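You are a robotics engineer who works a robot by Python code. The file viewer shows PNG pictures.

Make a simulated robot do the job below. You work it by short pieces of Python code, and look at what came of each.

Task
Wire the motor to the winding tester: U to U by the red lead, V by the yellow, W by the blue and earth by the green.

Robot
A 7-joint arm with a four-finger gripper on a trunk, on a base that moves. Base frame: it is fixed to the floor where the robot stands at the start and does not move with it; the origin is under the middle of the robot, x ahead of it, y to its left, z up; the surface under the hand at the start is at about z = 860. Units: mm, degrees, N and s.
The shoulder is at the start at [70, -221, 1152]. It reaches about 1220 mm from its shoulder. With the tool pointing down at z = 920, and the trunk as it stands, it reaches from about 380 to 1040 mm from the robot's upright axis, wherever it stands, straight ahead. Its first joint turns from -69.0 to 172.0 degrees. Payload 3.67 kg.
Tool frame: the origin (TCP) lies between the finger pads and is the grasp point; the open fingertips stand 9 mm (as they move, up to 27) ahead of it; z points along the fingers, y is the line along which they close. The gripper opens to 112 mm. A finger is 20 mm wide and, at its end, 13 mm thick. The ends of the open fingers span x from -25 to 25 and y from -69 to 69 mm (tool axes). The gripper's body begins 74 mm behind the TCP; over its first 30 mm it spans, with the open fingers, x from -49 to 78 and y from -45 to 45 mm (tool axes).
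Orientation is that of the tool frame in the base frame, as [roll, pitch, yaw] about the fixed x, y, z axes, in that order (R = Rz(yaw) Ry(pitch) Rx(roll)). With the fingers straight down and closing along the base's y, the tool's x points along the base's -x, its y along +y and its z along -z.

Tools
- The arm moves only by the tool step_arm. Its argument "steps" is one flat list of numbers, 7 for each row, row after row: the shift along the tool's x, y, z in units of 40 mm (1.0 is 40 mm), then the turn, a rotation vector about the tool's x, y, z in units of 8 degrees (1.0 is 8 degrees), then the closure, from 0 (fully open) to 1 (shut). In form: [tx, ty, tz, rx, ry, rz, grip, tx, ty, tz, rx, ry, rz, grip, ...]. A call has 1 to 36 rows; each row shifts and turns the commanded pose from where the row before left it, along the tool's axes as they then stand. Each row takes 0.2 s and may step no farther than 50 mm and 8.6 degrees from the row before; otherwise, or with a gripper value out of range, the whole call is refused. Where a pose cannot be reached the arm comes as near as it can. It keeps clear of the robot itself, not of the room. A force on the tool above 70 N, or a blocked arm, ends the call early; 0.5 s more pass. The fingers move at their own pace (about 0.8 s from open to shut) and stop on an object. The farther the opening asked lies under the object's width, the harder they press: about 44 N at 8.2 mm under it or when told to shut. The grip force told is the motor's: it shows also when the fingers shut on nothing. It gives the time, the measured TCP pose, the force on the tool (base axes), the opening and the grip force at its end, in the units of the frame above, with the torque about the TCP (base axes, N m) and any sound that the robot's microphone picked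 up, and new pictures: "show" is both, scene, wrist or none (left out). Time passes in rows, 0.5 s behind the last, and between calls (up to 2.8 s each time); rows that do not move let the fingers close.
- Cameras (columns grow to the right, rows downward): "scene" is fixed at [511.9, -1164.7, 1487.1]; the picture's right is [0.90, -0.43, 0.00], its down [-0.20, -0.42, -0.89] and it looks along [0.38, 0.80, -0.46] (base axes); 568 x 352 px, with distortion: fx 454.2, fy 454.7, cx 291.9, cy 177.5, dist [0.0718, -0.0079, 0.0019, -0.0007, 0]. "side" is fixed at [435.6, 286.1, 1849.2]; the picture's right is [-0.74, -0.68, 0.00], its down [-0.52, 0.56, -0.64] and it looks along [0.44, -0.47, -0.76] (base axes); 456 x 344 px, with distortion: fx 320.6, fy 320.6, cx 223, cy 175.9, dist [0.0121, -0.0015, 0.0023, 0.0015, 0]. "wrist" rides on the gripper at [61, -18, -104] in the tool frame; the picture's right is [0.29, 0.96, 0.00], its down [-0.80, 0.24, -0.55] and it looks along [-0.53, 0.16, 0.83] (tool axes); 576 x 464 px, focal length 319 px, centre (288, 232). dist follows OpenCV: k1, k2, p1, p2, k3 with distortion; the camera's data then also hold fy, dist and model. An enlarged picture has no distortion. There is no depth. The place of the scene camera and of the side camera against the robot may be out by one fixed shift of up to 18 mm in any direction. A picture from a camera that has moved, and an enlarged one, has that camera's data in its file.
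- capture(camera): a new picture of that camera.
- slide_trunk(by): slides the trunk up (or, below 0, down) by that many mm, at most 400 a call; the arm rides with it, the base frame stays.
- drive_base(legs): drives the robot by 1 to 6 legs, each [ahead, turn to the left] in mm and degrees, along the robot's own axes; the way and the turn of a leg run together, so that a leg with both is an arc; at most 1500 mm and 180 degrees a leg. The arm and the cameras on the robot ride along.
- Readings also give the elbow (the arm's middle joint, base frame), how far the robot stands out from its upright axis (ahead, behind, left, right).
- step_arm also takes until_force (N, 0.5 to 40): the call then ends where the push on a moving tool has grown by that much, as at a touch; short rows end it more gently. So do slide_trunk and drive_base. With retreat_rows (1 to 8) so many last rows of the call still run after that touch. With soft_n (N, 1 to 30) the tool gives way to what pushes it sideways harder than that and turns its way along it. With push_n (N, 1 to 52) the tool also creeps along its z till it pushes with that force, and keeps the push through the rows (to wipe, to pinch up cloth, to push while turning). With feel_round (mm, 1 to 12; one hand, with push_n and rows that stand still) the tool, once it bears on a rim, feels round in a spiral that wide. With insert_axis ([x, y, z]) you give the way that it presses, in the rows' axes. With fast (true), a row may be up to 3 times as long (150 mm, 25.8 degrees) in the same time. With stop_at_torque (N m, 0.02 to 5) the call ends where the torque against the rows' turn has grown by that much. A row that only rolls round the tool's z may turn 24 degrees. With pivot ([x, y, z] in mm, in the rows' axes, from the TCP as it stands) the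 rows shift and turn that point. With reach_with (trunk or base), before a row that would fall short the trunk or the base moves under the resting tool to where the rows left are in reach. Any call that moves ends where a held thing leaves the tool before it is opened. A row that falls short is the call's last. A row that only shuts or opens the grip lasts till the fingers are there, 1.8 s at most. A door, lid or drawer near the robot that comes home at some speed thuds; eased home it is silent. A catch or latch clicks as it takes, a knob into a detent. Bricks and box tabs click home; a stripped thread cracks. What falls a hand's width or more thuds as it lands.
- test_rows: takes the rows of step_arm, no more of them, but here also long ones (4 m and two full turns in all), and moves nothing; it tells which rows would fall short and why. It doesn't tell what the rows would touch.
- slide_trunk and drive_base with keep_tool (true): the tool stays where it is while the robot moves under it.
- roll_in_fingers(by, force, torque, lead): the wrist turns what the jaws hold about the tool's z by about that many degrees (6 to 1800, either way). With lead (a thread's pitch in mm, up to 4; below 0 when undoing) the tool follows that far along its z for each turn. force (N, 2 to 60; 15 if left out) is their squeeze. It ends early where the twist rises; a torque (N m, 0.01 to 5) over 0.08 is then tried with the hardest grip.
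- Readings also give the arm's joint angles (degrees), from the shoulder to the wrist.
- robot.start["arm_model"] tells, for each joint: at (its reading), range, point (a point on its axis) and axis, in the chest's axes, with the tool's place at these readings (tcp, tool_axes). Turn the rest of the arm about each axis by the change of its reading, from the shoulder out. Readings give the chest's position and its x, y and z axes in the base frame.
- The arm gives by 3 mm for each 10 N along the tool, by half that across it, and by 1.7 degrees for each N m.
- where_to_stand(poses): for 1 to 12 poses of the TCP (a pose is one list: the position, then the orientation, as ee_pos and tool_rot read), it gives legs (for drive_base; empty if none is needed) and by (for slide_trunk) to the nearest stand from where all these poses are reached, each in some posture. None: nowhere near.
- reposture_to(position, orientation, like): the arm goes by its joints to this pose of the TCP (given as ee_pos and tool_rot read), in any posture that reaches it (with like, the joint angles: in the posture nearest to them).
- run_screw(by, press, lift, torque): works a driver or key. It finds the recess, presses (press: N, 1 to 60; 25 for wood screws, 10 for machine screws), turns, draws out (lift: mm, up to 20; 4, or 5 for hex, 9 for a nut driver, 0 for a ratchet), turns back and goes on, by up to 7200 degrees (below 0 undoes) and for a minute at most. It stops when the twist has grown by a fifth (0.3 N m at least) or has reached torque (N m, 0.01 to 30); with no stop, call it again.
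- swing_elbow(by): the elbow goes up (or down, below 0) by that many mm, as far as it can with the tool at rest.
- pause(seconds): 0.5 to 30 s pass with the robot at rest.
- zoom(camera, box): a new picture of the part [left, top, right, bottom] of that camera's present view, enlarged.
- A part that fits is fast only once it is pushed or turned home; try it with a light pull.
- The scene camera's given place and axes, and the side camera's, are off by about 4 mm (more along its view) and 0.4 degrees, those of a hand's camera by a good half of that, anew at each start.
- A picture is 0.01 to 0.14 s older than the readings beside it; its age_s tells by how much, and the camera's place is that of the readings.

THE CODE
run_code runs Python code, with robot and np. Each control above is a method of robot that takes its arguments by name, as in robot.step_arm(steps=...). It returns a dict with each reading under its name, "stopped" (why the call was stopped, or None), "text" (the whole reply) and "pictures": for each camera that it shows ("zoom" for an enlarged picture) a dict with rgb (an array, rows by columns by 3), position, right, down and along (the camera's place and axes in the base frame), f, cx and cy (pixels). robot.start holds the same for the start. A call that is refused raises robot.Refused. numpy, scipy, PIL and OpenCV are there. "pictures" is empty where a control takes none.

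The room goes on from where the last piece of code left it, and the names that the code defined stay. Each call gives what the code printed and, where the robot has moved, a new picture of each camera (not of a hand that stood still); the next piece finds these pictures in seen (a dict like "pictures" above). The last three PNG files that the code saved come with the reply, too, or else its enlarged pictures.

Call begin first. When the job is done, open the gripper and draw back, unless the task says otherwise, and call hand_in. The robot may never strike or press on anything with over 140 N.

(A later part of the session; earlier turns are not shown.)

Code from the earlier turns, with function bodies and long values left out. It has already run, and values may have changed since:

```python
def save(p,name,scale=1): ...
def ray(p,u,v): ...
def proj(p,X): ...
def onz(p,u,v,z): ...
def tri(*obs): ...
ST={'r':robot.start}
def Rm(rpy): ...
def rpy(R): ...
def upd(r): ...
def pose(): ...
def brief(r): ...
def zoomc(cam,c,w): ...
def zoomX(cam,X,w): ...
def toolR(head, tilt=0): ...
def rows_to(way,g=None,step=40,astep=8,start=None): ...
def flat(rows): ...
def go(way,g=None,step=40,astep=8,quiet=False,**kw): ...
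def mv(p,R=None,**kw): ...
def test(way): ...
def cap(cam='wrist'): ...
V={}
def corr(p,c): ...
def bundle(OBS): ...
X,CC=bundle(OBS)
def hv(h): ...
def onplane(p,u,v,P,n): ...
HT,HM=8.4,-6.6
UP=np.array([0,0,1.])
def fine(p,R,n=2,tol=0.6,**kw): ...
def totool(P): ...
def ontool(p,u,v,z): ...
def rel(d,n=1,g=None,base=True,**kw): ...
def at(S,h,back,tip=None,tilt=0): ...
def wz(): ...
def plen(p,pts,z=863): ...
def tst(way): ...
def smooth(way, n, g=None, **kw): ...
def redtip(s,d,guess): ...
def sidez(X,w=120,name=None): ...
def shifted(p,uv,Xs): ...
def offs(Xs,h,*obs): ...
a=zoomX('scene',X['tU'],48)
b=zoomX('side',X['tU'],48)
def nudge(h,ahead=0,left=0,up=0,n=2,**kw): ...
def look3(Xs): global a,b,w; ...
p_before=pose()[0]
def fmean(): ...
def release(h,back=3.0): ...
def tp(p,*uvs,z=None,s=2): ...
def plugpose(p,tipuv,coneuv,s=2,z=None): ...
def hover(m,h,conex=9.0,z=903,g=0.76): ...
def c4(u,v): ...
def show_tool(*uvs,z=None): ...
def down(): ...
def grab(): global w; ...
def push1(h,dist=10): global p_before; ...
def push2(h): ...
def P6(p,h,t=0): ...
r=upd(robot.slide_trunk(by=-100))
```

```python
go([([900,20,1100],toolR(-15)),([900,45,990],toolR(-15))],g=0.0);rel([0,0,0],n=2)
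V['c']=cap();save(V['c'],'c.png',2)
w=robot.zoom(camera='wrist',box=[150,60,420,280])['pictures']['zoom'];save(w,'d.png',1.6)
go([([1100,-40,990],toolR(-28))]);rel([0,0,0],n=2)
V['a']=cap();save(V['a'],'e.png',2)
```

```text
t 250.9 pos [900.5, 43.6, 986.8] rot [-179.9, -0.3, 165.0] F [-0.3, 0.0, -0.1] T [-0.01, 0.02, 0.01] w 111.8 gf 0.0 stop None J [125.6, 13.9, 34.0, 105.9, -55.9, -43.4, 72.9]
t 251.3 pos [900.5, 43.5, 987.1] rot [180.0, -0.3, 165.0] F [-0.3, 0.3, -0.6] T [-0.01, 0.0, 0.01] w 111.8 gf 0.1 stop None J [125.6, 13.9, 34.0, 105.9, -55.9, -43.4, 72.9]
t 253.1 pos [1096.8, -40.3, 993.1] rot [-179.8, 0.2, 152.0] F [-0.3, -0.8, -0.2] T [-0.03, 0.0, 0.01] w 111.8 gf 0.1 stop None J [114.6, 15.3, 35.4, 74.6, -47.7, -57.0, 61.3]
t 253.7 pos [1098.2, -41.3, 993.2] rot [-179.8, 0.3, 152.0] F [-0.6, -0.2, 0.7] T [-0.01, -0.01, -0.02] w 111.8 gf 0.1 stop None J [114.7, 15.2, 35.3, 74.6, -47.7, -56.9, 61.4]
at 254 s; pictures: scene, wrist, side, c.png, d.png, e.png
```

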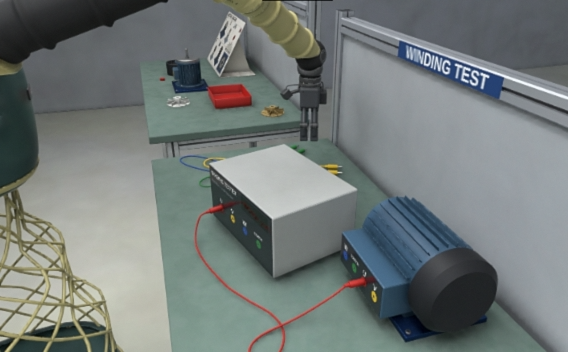

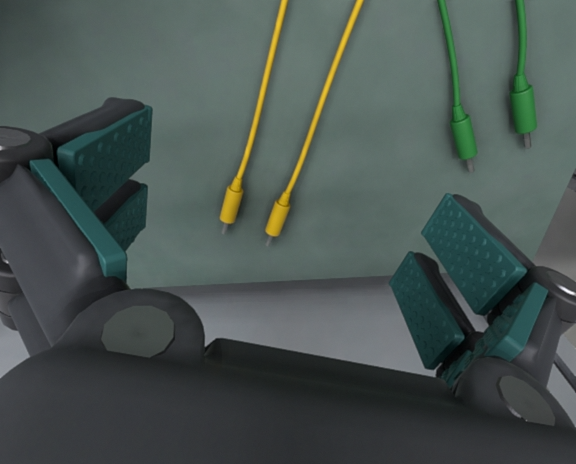

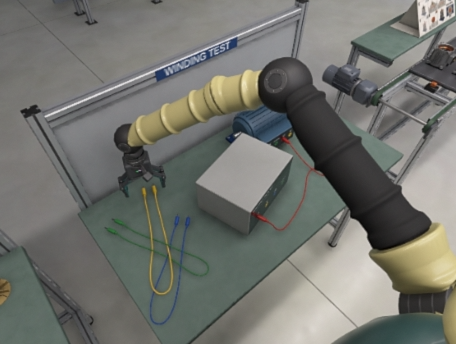

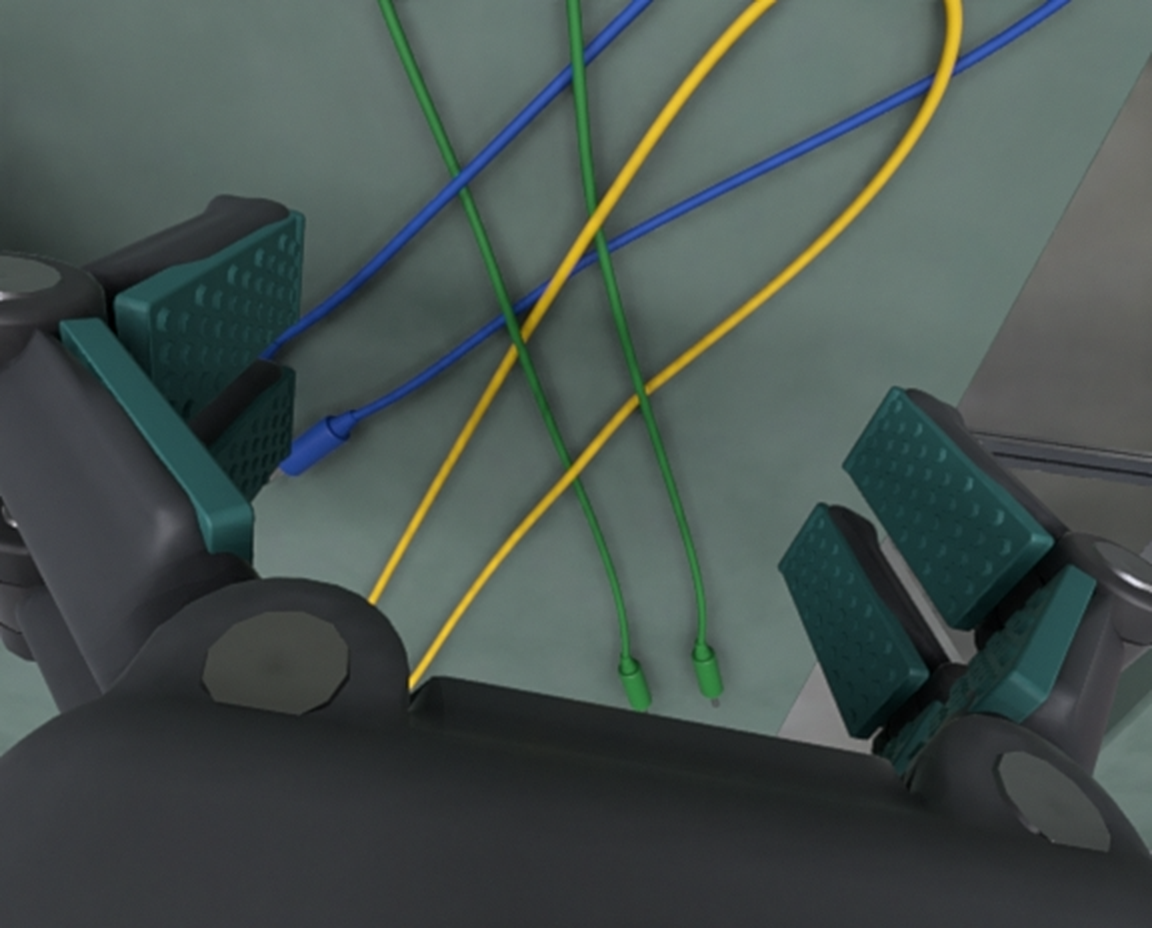

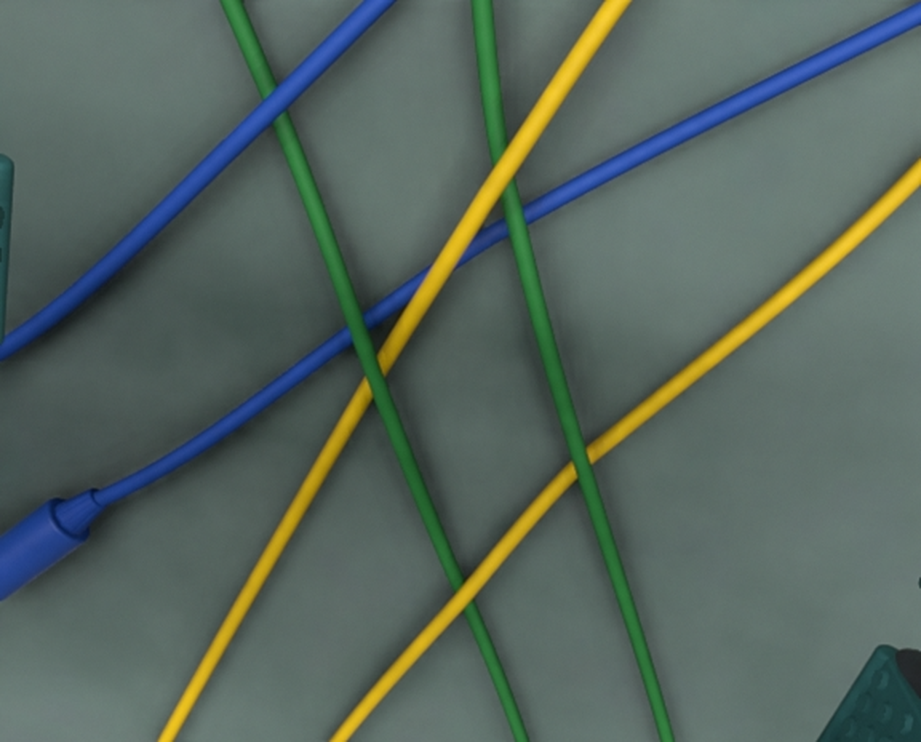

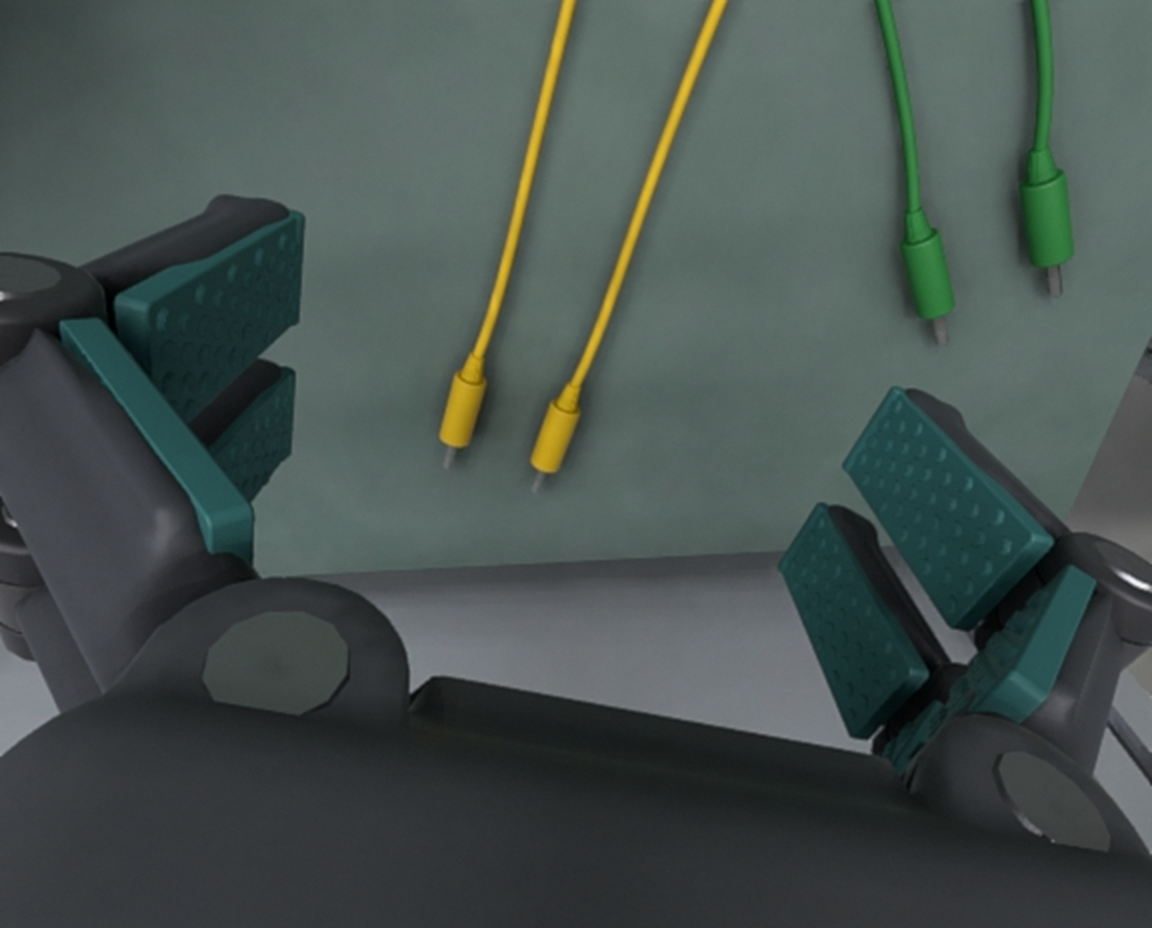

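```python
m,h=plugpose(V['a'],(448,466),(479,354));plugpose(V['a'],(536,490),(577,383))
PG=dict(g1=plugpose(V['a'],(942,344),(915,210)),g2=plugpose(V['a'],(1056,294),(1041,150)))
pg=m+hv(h)*(8-27.5)
go([([pg[0],pg[1],940],toolR(h))],g=0.76)
hover(m,h,conex=7)
```

```text
mid [1151.7  -99.9  868. ] len 55.1 head -30.0
mid [1171.3  -65.5  868. ] len 55.5 head -30.2
mid [1131.6   80.6  868. ] len 54.3 head 15.7
mid [1119.8  118.7  868. ] len 53.4 head 16.3
t 255.4 pos [1136.6, -90.0, 938.7] rot [179.8, -0.3, 149.8] F [0.6, 0.4, 0.1] T [-0.02, 0.01, 0.0] w 26.2 gf 0.1 stop None J [108.1, 16.2, 35.0, 65.6, -46.7, -57.2, 56.4]
t 257.4 pos [1134.2, -88.5, 903.2] rot [179.7, 0.2, 150.4] F [-1.0, -0.8, -0.1] T [0.01, 0.02, 0.01] w 26.2 gf 0.1 stop None J [105.6, 15.8, 34.8, 65.1, -47.9, -55.0, 56.5]
t 257.8 pos [1134.3, -88.5, 903.2] rot [179.7, 0.2, 150.4] F [0.4, -0.6, -0.1] T [0.01, 0.01, 0.0] w 26.2 gf 0.1 stop None J [105.6, 15.8, 34.8, 65.1, -47.8, -55.0, 56.5]
at 258 s; pictures: scene, wrist, side, a.png
```

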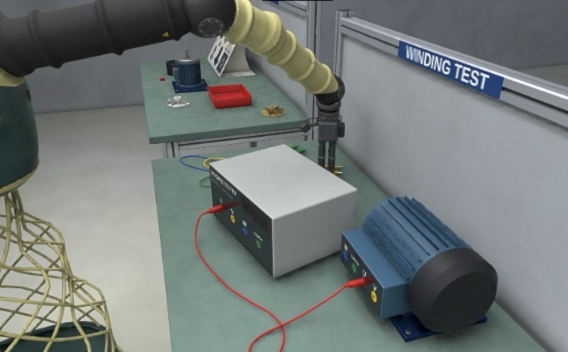

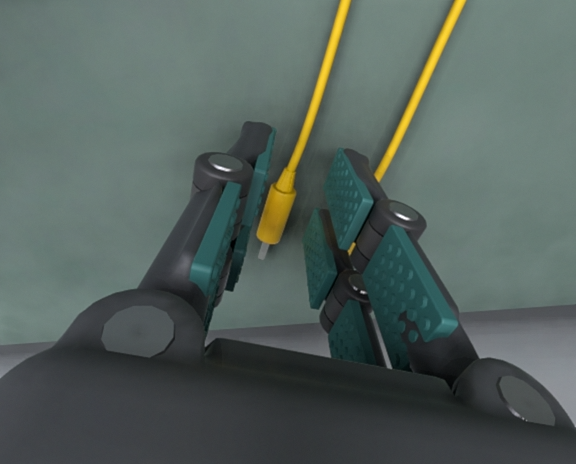

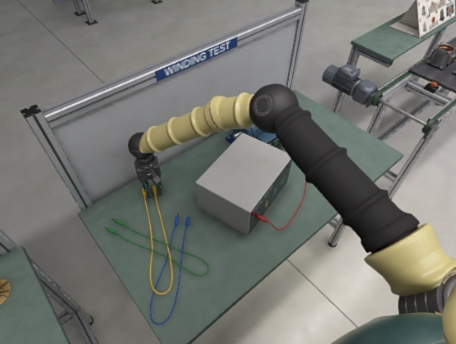

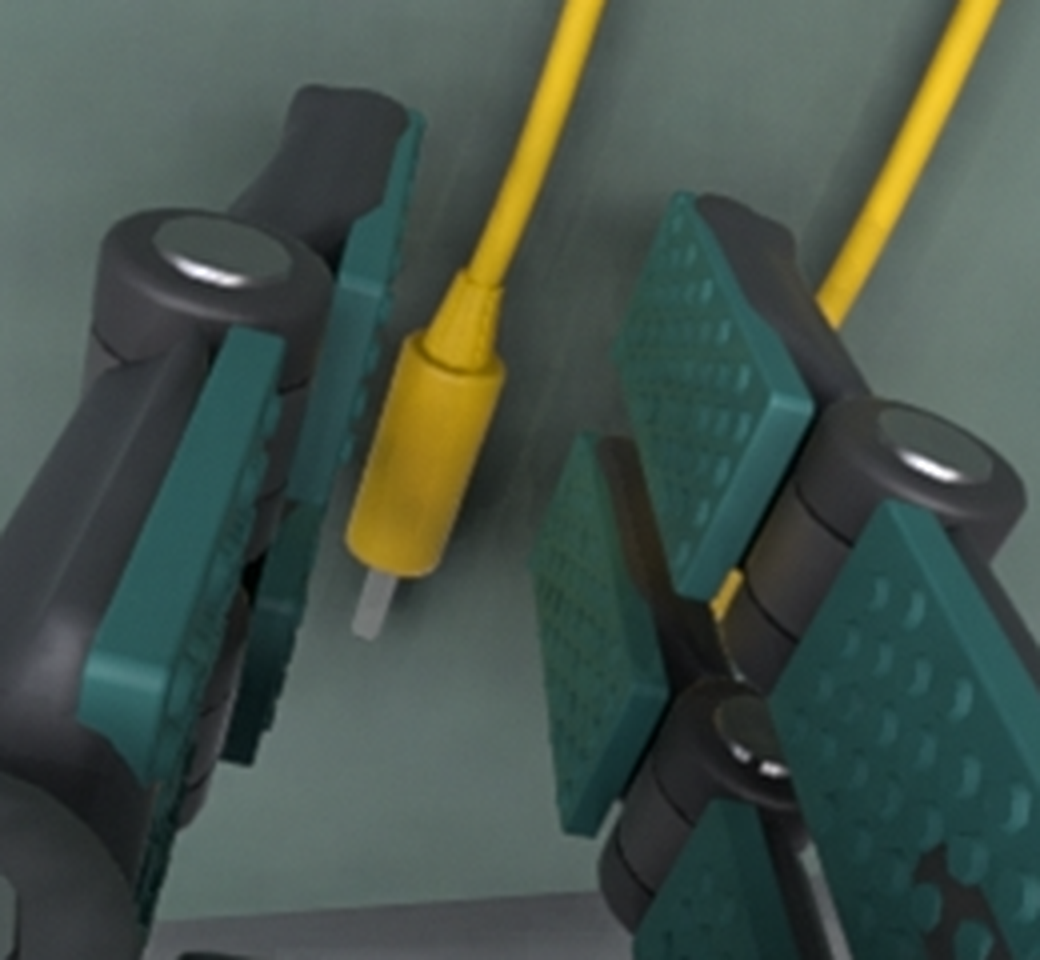

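```python
show_tool((366,632),(485,280))
rel([0,-2.2,0],base=False)
down();grab()
smooth([([1090,-60,1010],None),([860,-50,1060],toolR(-30))],20)
```

```text
[-50.9  -3.4  35.4]
[ 3.8 -2.9 35.2]
t 258.2 pos [1133.4, -91.3, 903.3] rot [179.7, 0.2, 150.4] F [0.2, -0.3, -0.5] T [0.01, 0.0, -0.02] w 26.2 gf 0.0 stop None J [105.6, 15.9, 34.7, 65.2, -47.9, -54.9, 56.4]
t 259.1 pos [1134.2, -89.9, 894.5] rot [179.7, 0.2, 150.4] F [-0.1, -0.5, -1.1] T [0.02, 0.03, -0.02] w 26.2 gf 0.1 stop None J [105.0, 15.8, 34.5, 64.8, -47.8, -54.4, 56.3]
t 261.1 pos [1133.7, -91.6, 888.1] rot [179.8, 0.2, 150.4] F [1.0, -0.1, 0.3] T [0.01, 0.02, 0.01] w 26.2 gf 0.3 stop stopped in row 8: the force on the tool changed by as much as was asked; the commanded pose now lies on the row's line, as far along as the tool got J [104.5, 15.9, 35.0, 64.6, -48.4, -54.5, 56.4]
t 261.7 pos [1133.4, -90.4, 887.6] rot [179.7, 0.2, 150.4] F [0.0, 0.0, -0.4] T [0.02, -0.03, 0.03] w 26.2 gf 0.0 stop None J [104.6, 16.0, 34.9, 64.8, -48.4, -54.4, 56.5]
t 262.5 pos [1133.0, -90.7, 887.8] rot [179.7, 0.2, 150.4] F [-0.7, 0.3, 0.3] T [0.0, -0.01, -0.02] w 12.8 gf 44.5 stop None J [104.7, 16.0, 34.9, 64.9, -48.4, -54.4, 56.5]
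t 263.7 pos [1132.9, -92.5, 923.5] rot [179.8, 0.1, 150.4] F [-0.2, 0.5, -0.5] T [-0.02, 0.03, 0.01] w 12.8 gf 43.3 stop None J [107.5, 16.2, 34.7, 66.1, -47.3, -55.9, 56.4]
t 268.2 pos [861.7, -47.4, 1059.8] rot [-179.9, -0.1, 149.9] F [0.2, 0.2, -0.7] T [0.03, -0.03, 0.01] w 12.8 gf 44.3 stop None J [137.4, 21.3, 27.7, 114.7, -52.3, -44.2, 80.7]
at 268 s; pictures: scene, wrist, side, 293_zoom.png
```

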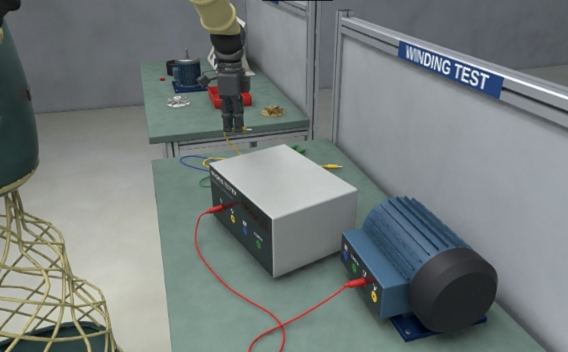

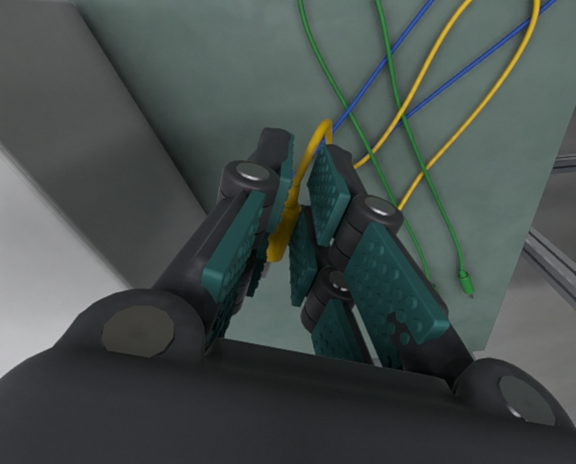

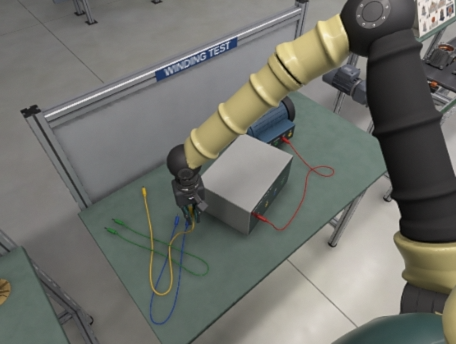

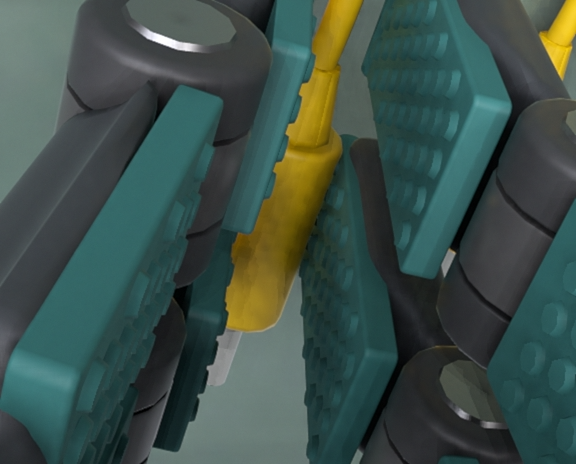

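```python
TIP=np.array([-49,0,21.0])
p1,R1=at(X['tV'],HT,35)
w1=[([730,-80,1050],toolR(-25)),([680,-190,1020],toolR(-10)),(p1+UP*50,R1),(p1+UP*3,R1)]
print(tst(w1));smooth(w1,34)
rel([0,0,0],n=2)
fine(*at(X['tV'],HT,12),n=1)
rel([0,0,0],n=2)
look3(X['tV'])
```

```text
every row is in reach
t 275.3 pos [679.3, -318.8, 946.9] rot [-179.9, 0.1, -171.4] F [0.3, -0.2, -1.6] T [0.0, 0.03, -0.05] w 12.8 gf 43.8 stop None J [149.9, 46.8, -5.8, 132.6, -84.9, -35.5, 40.7]
t 275.8 pos [679.3, -318.9, 946.8] rot [-179.9, 0.0, -171.4] F [-1.2, -0.8, -0.5] T [-0.02, 0.02, 0.04] w 12.8 gf 43.5 stop None J [149.9, 46.8, -5.8, 132.6, -84.9, -35.5, 40.7]
t 276.7 pos [703.0, -316.3, 943.1] rot [179.9, 0.2, -171.7] F [0.1, 0.3, -0.5] T [-0.02, -0.03, 0.01] w 12.8 gf 43.8 stop None J [146.9, 47.2, -2.3, 129.7, -83.0, -36.4, 39.4]
t 277.2 pos [704.3, -315.1, 943.0] rot [179.9, 0.2, -171.7] F [-0.4, -0.1, 0.5] T [0.03, 0.02, -0.01] w 12.8 gf 43.5 stop None J [146.9, 47.2, -2.3, 129.7, -83.0, -36.4, 39.4]
at 277 s; pictures: scene, wrist, side, 301_zoom.png, 302_zoom.png, 303_zoom.png
```

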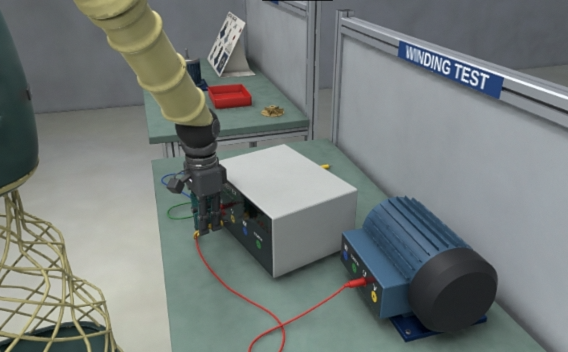

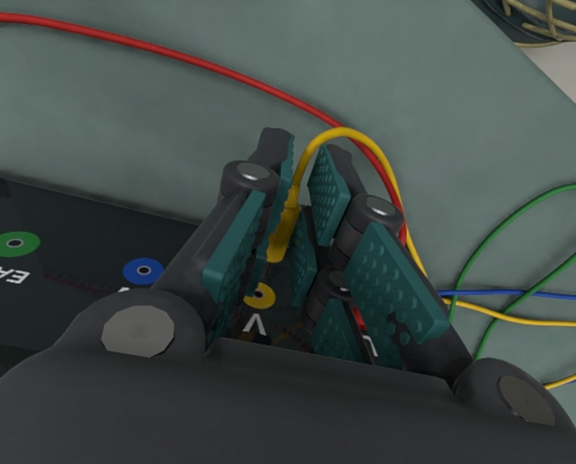

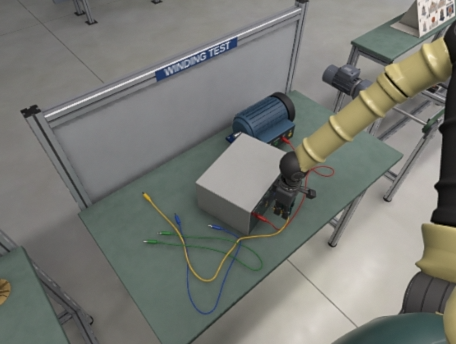

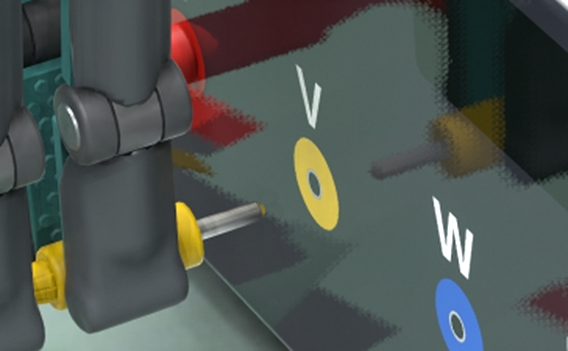

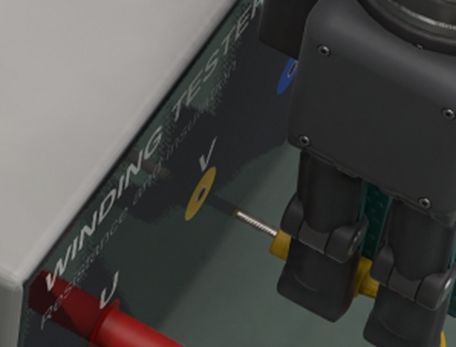

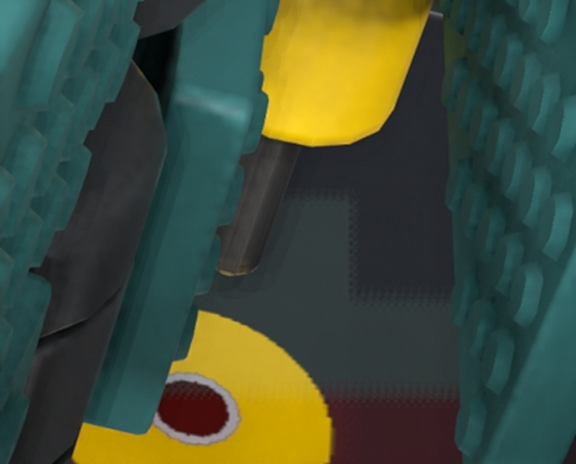

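```python
d=offs(X['tV'],HT,(a,(315,184),(263,209)),(b,(201,193),(235,212)),(w,(193,409),(238,262)))
rel(d-hv(HT)*3,n=4);rel([0,0,0],n=1)
look3(X['tV'])
```

```text
ahead,left,up: [11.9  0.4  1.3] res [0.3 0.2 0.3] tip in tool [-47.3  -0.8  22.4]
t 278.4 pos [711.5, -313.0, 942.7] rot [179.9, 0.1, -171.7] F [0.6, -0.9, 0.1] T [0.03, 0.05, 0.02] w 12.8 gf 43.8 stop None J [146.1, 46.8, -1.3, 128.8, -81.9, -36.6, 38.7]
t 278.6 pos [711.3, -313.0, 942.9] rot [179.9, 0.2, -171.7] F [-0.4, -0.4, 0.2] T [0.02, 0.03, -0.01] w 12.8 gf 43.7 stop None J [146.1, 46.9, -1.3, 128.8, -81.9, -36.6, 38.8]
at 279 s; pictures: scene, wrist, side, 307_zoom.png, 308_zoom.png, 309_zoom.png
```

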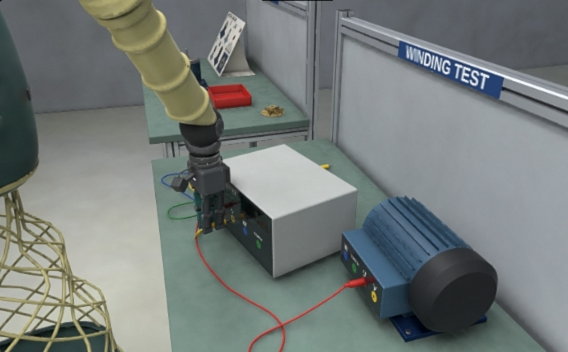

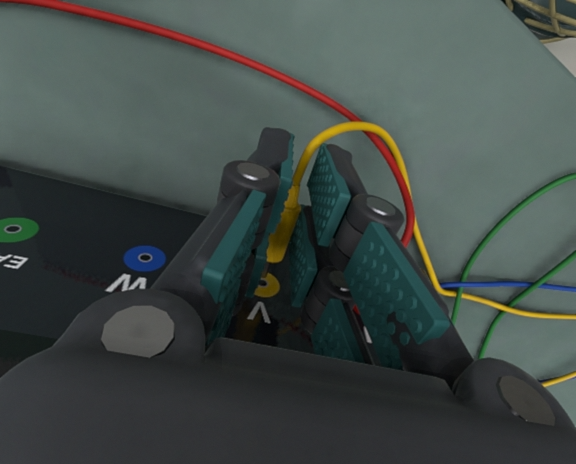

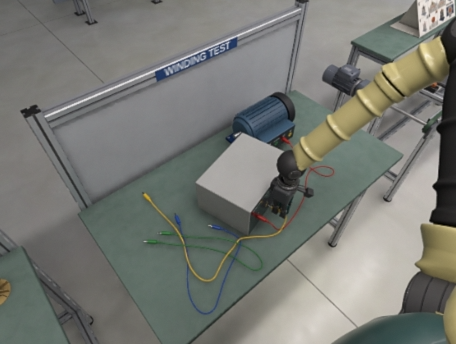

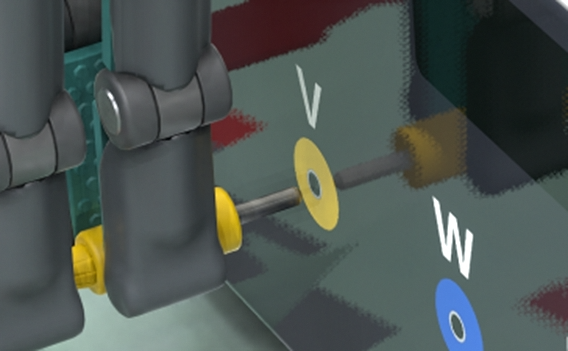

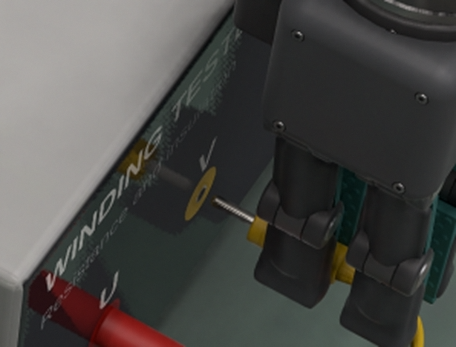

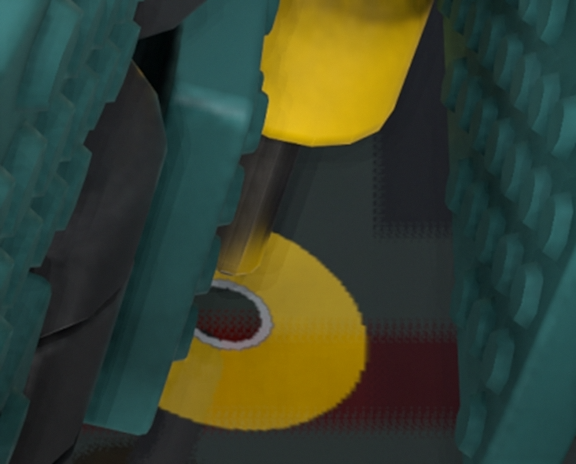

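```python
def lateral(d,h):
    e=d-hv(h)*(d@hv(h))
    if np.linalg.norm(e)>0.3: rel(e,n=1);rel([0,0,0],n=1)
d=offs(X['tV'],HT,(a,(315,184),(300,195)),(b,(201,193),(215,200)),(w,(225,314),(238,262)))
lateral(d,HT)
push1(HT,11)
look3(X['tV'])
```

```text
ahead,left,up: [4.2 0.6 0.7] res [0.5 0.6 0.4] tip in tool [-47.9  -2.   21.7]
t 279.2 pos [710.6, -313.2, 943.9] rot [179.9, 0.2, -171.7] F [0.7, -0.3, 0.7] T [0.0, 0.02, 0.01] w 12.8 gf 43.5 stop None J [146.2, 46.7, -1.2, 128.9, -81.9, -36.6, 38.9]
t 279.5 pos [710.6, -313.3, 943.9] rot [179.9, 0.2, -171.7] F [-0.5, 0.2, -1.0] T [0.02, 0.03, -0.01] w 12.8 gf 44.1 stop None J [146.2, 46.8, -1.2, 128.9, -81.8, -36.6, 38.8]
t 281.4 pos [720.5, -312.7, 945.2] rot [179.7, -0.1, -171.4] F [-3.6, 1.7, -1.4] T [0.05, 0.11, 0.08] w 12.8 gf 43.9 stop None J [145.2, 46.5, 0.0, 127.7, -80.1, -37.1, 37.3]
advance 9.881445913471012 False
at 281 s; pictures: scene, wrist, side, 314_zoom.png, 315_zoom.png, 316_zoom.png
```

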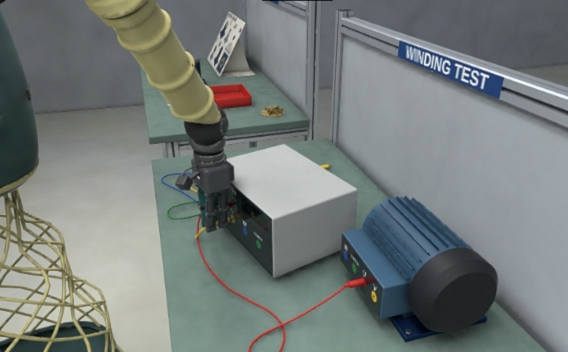

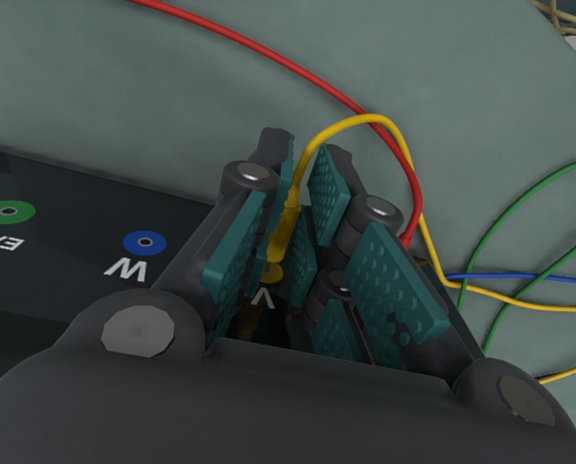

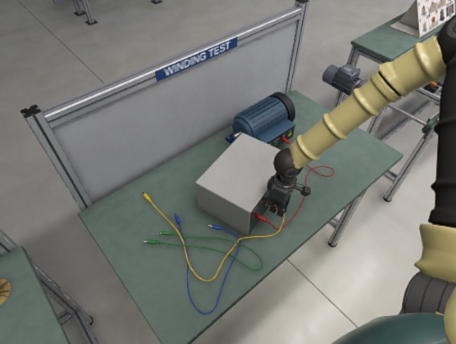

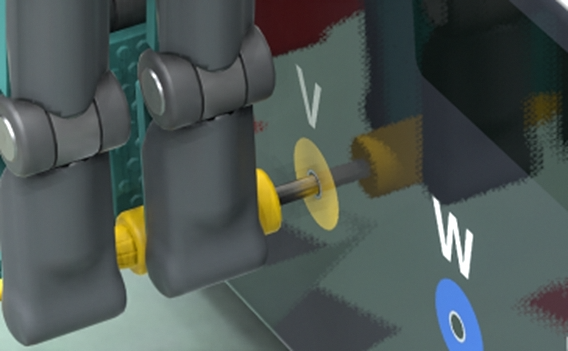

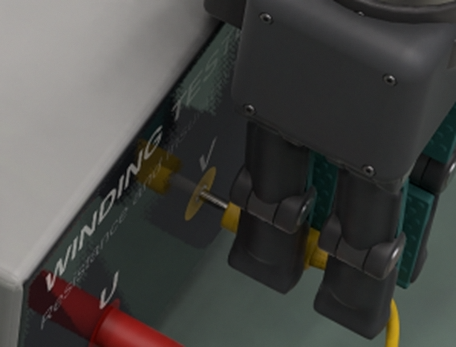

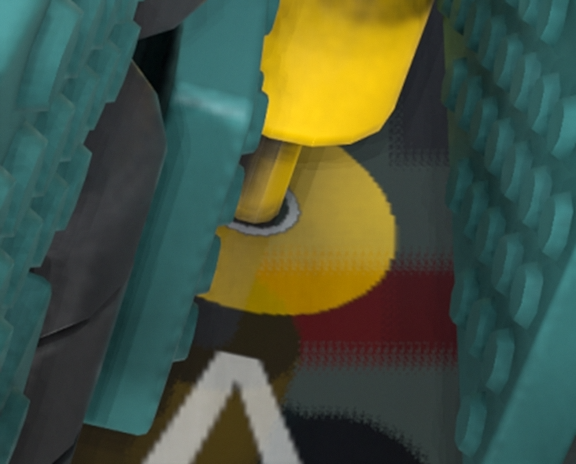

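```python
import io,contextlib
def quiet(f,*a,**k):
    s=io.StringIO()
    with contextlib.redirect_stdout(s): r=f(*a,**k)
    print('\n'.join(l for l in s.getvalue().splitlines() if not l.startswith('t ') or 'stop None' not in l));return r
ok=quiet(push2,HT)
if ok:
    quiet(release,HT)
    a=zoomX('scene',X['tV'],60);save(a,'a.png')
    go([([690,-300,1080],None),([780,-30,1080],toolR(0)),([800,-10,1020],toolR(0))],g=0.0);rel([0,0,0],n=2)
    V['c']=cap();save(V['c'],'c.png',2)
    b=zoomc('side',(205,255),170);save(b,'b.png',2)
```

```text
advance 15.3 F 8.9 False
advance 20.7 F 10.0 : snap
advance 19.9 F 13.5 False
axial -13.9 [ 730.3 -310.5  943.7]
axial -10.8 [ 730.2 -310.6  943.6]
axial -5.8 [ 730.1 -310.6  943.3]
axial -2.9 [ 730.1 -310.5  943.3]
axial 1.7 [ 730.  -310.6  943.2]
t 296.2 pos [799.7, -9.4, 1019.9] rot [-180.0, 0.0, -179.8] F [0.2, -0.3, 0.1] T [0.0, -0.02, -0.01] w 111.3 gf 0.0 stop None J [137.1, 15.9, 26.9, 122.1, -56.6, -35.8, 60.9]
t 296.9 pos [801.1, -10.0, 1019.5] rot [-180.0, 0.0, -179.8] F [-1.6, -0.2, 0.1] T [0.03, -0.02, 0.01] w 111.3 gf 0.1 stop None J [137.1, 15.9, 26.9, 122.1, -56.7, -35.7, 60.9]
at 297 s; pictures: scene, wrist, side, a.png, c.png, b.png
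```

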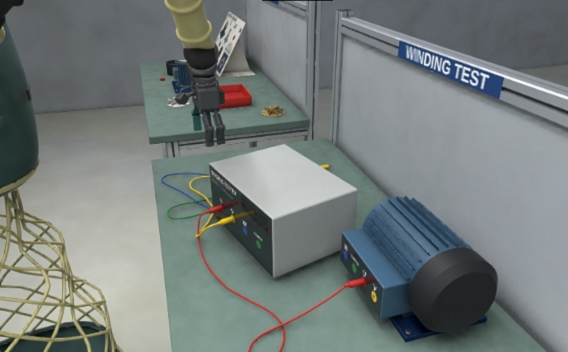

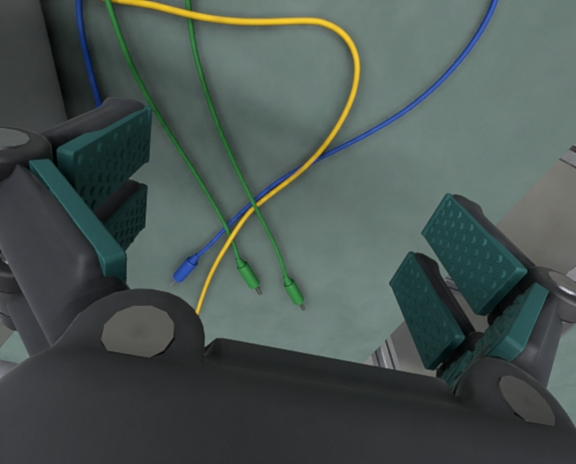

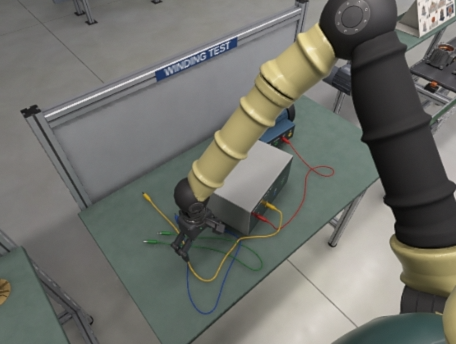

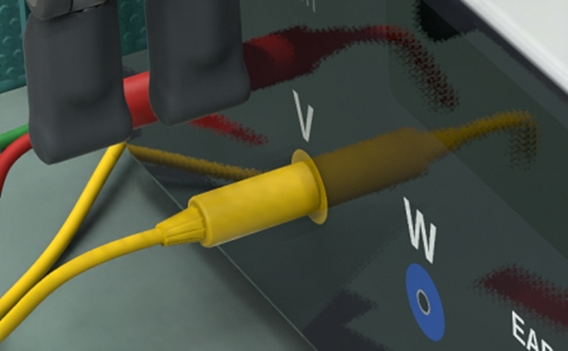

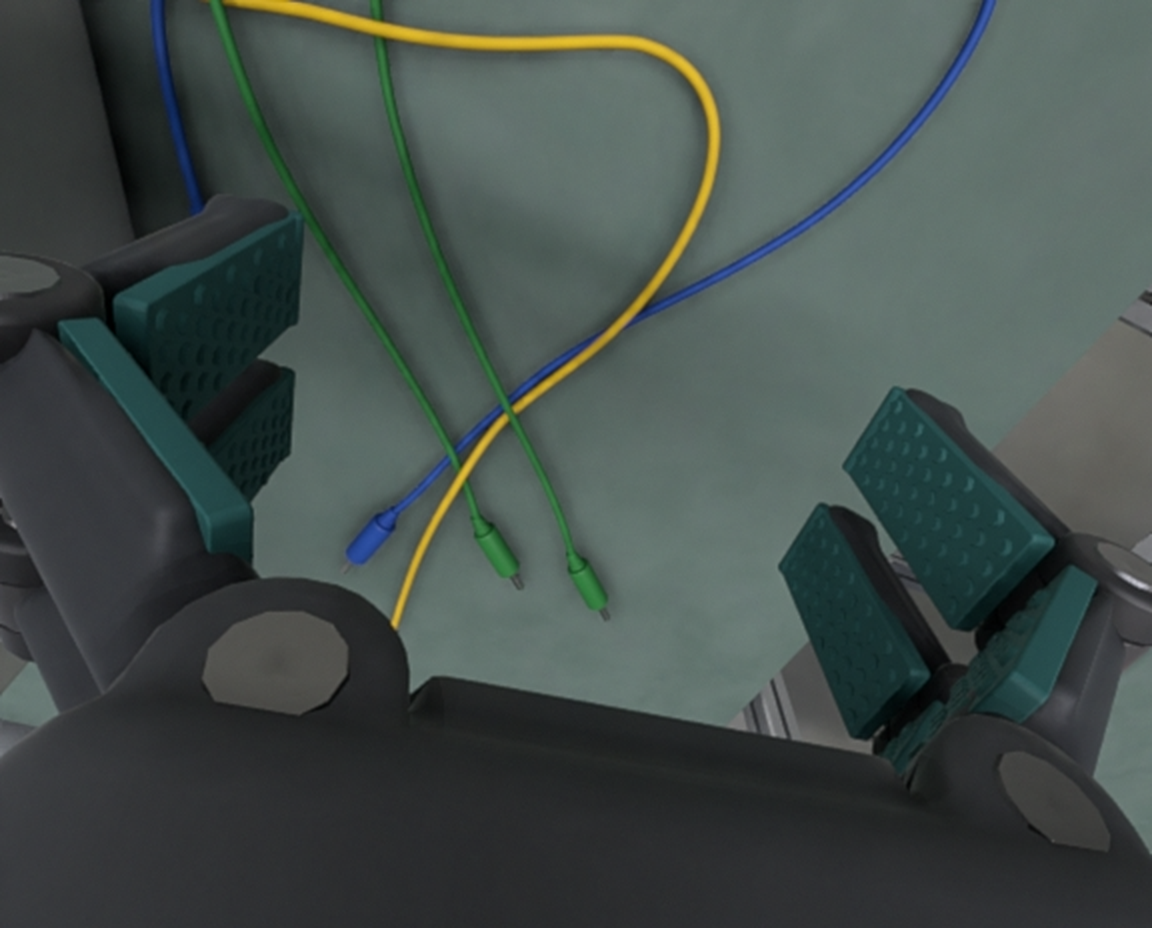

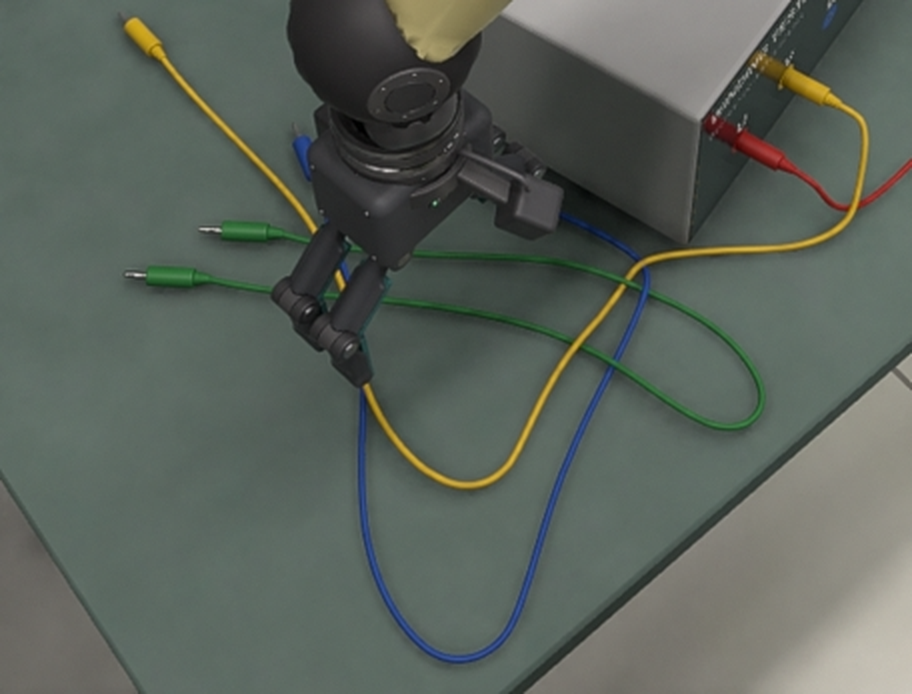

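```python
m,h=plugpose(V['c'],(607,620),(571,554))
plugpose(V['c'],(521,588),(477,517));plugpose(V['c'],(345,572),(397,509))
for n,uv in dict(Y2=(217,2),Y3=(381,30),Y5=(511,412),Y6=(462,475),yap=(715,120)).items():print(n,tp(V['c'],uv,z=863))
pg=m+hv(h)*(8-27.5)
print(tst([([pg[0],pg[1],900],toolR(h)),([950,30,1100],toolR(10)),([900,0,1550],toolR(0,10))]))
go([([pg[0]-10,pg[1],950],toolR(h))],g=0.6);rel([0,0,0],n=2)
V['a']=cap();save(V['a'],'a.png',2)
```

```text
mid [979.2  50.8 868. ] len 54.4 head 39.0
mid [969.1  -2.4 868. ] len 53.8 head 38.7
mid [980.5 -69.4 868. ] len 55.5 head -22.1
Y2 [array([ 764.4, -146. ,  863. ])]
Y3 [array([756.4, -93.2, 863. ])]
Y5 [array([886.5, -16.8, 863. ])]
Y6 [array([928.2, -31.6, 863. ])]
yap [array([748.5,  25.1, 863. ])]
every row is in reach
t 298.4 pos [953.5, 39.1, 950.9] rot [-179.9, -0.2, -141.5] F [-0.6, 0.5, 0.4] T [0.01, -0.04, -0.02] w 44.7 gf 0.1 stop None J [118.0, 15.4, 37.5, 97.3, -59.9, -47.6, 17.4]
t 299.0 pos [954.1, 40.1, 950.3] rot [-179.9, -0.2, -141.5] F [0.2, -0.3, 0.7] T [-0.01, 0.03, -0.02] w 44.7 gf 0.1 stop None J [118.0, 15.3, 37.4, 97.4, -60.0, -47.5, 17.5]
at 299 s; pictures: scene, wrist, side, a.png
```

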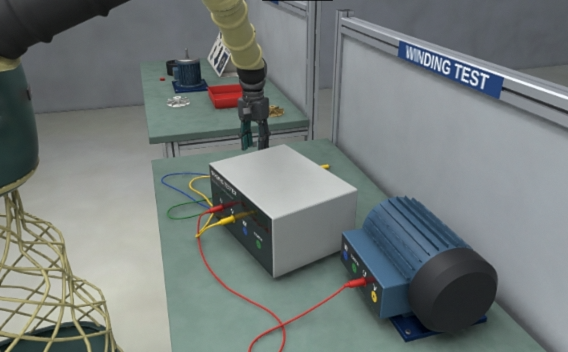

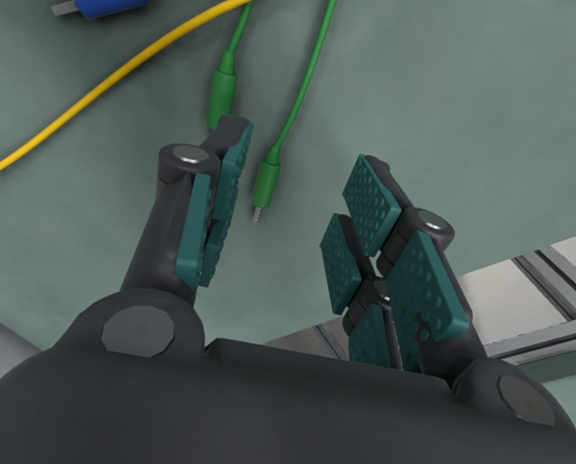

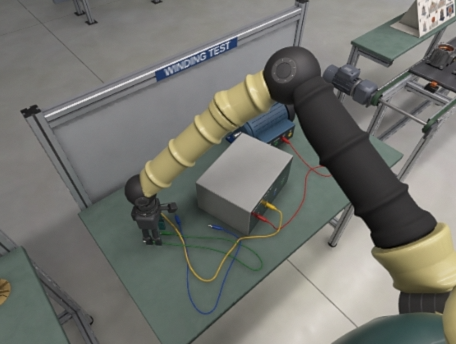

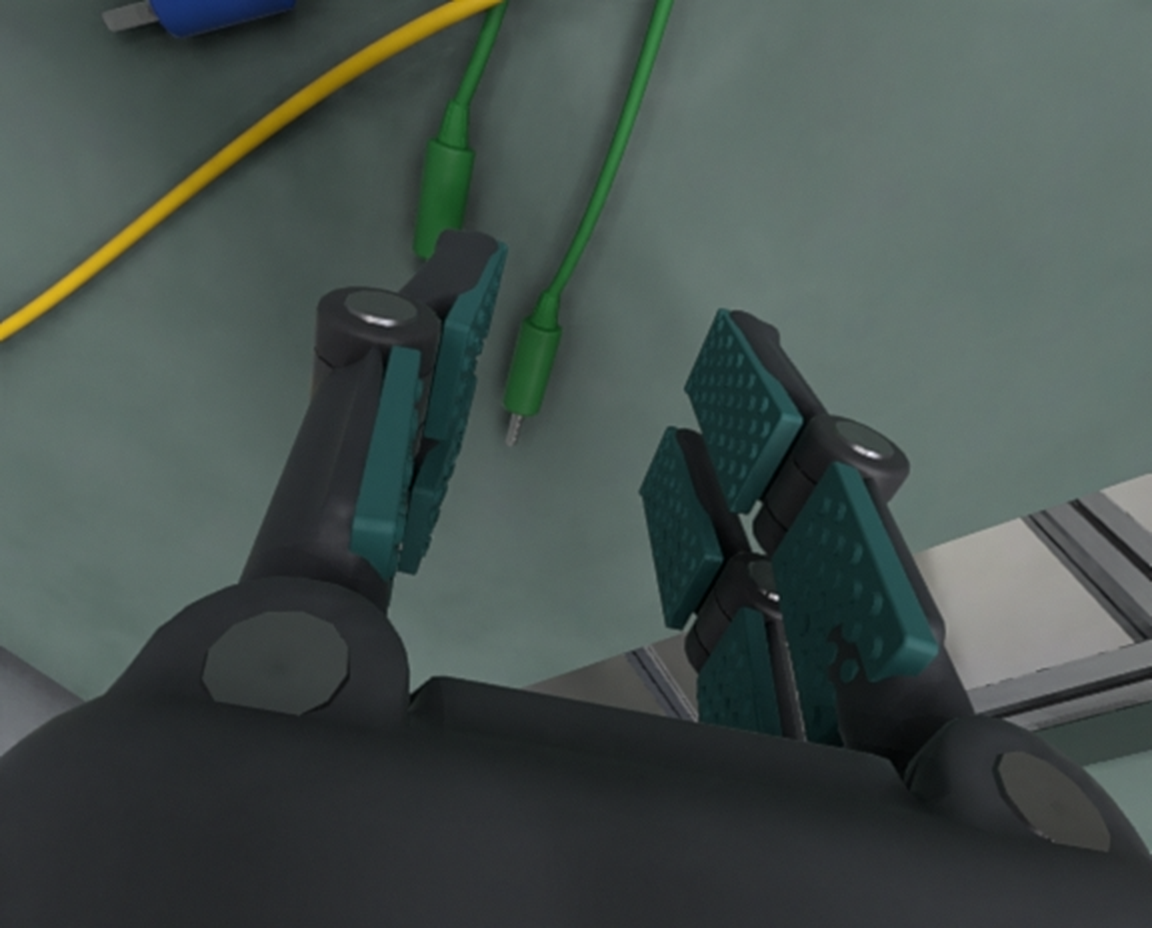

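```python
m,h=plugpose(V['a'],(510,445),(552,295))
quiet(hover,m,h,conex=6.5)
def centre(tipuv,coneuv,tipx=-48.5):
    t,c=[totool(P) for P in tp(V['a'],c4(*tipuv),c4(*coneuv))]
    print('tip',t,'cone',c,'skew',np.degrees(np.arctan2(t[1]-c[1],c[0]-t[0])))
    mid=(t+c)/2
    rel([mid[0]-(tipx+27.3),mid[1],0],base=False)
```

```text
mid [978.9  50.9 868. ] len 54.5 head 38.8
at 301 s; pictures: scene, wrist, side, a.png
```

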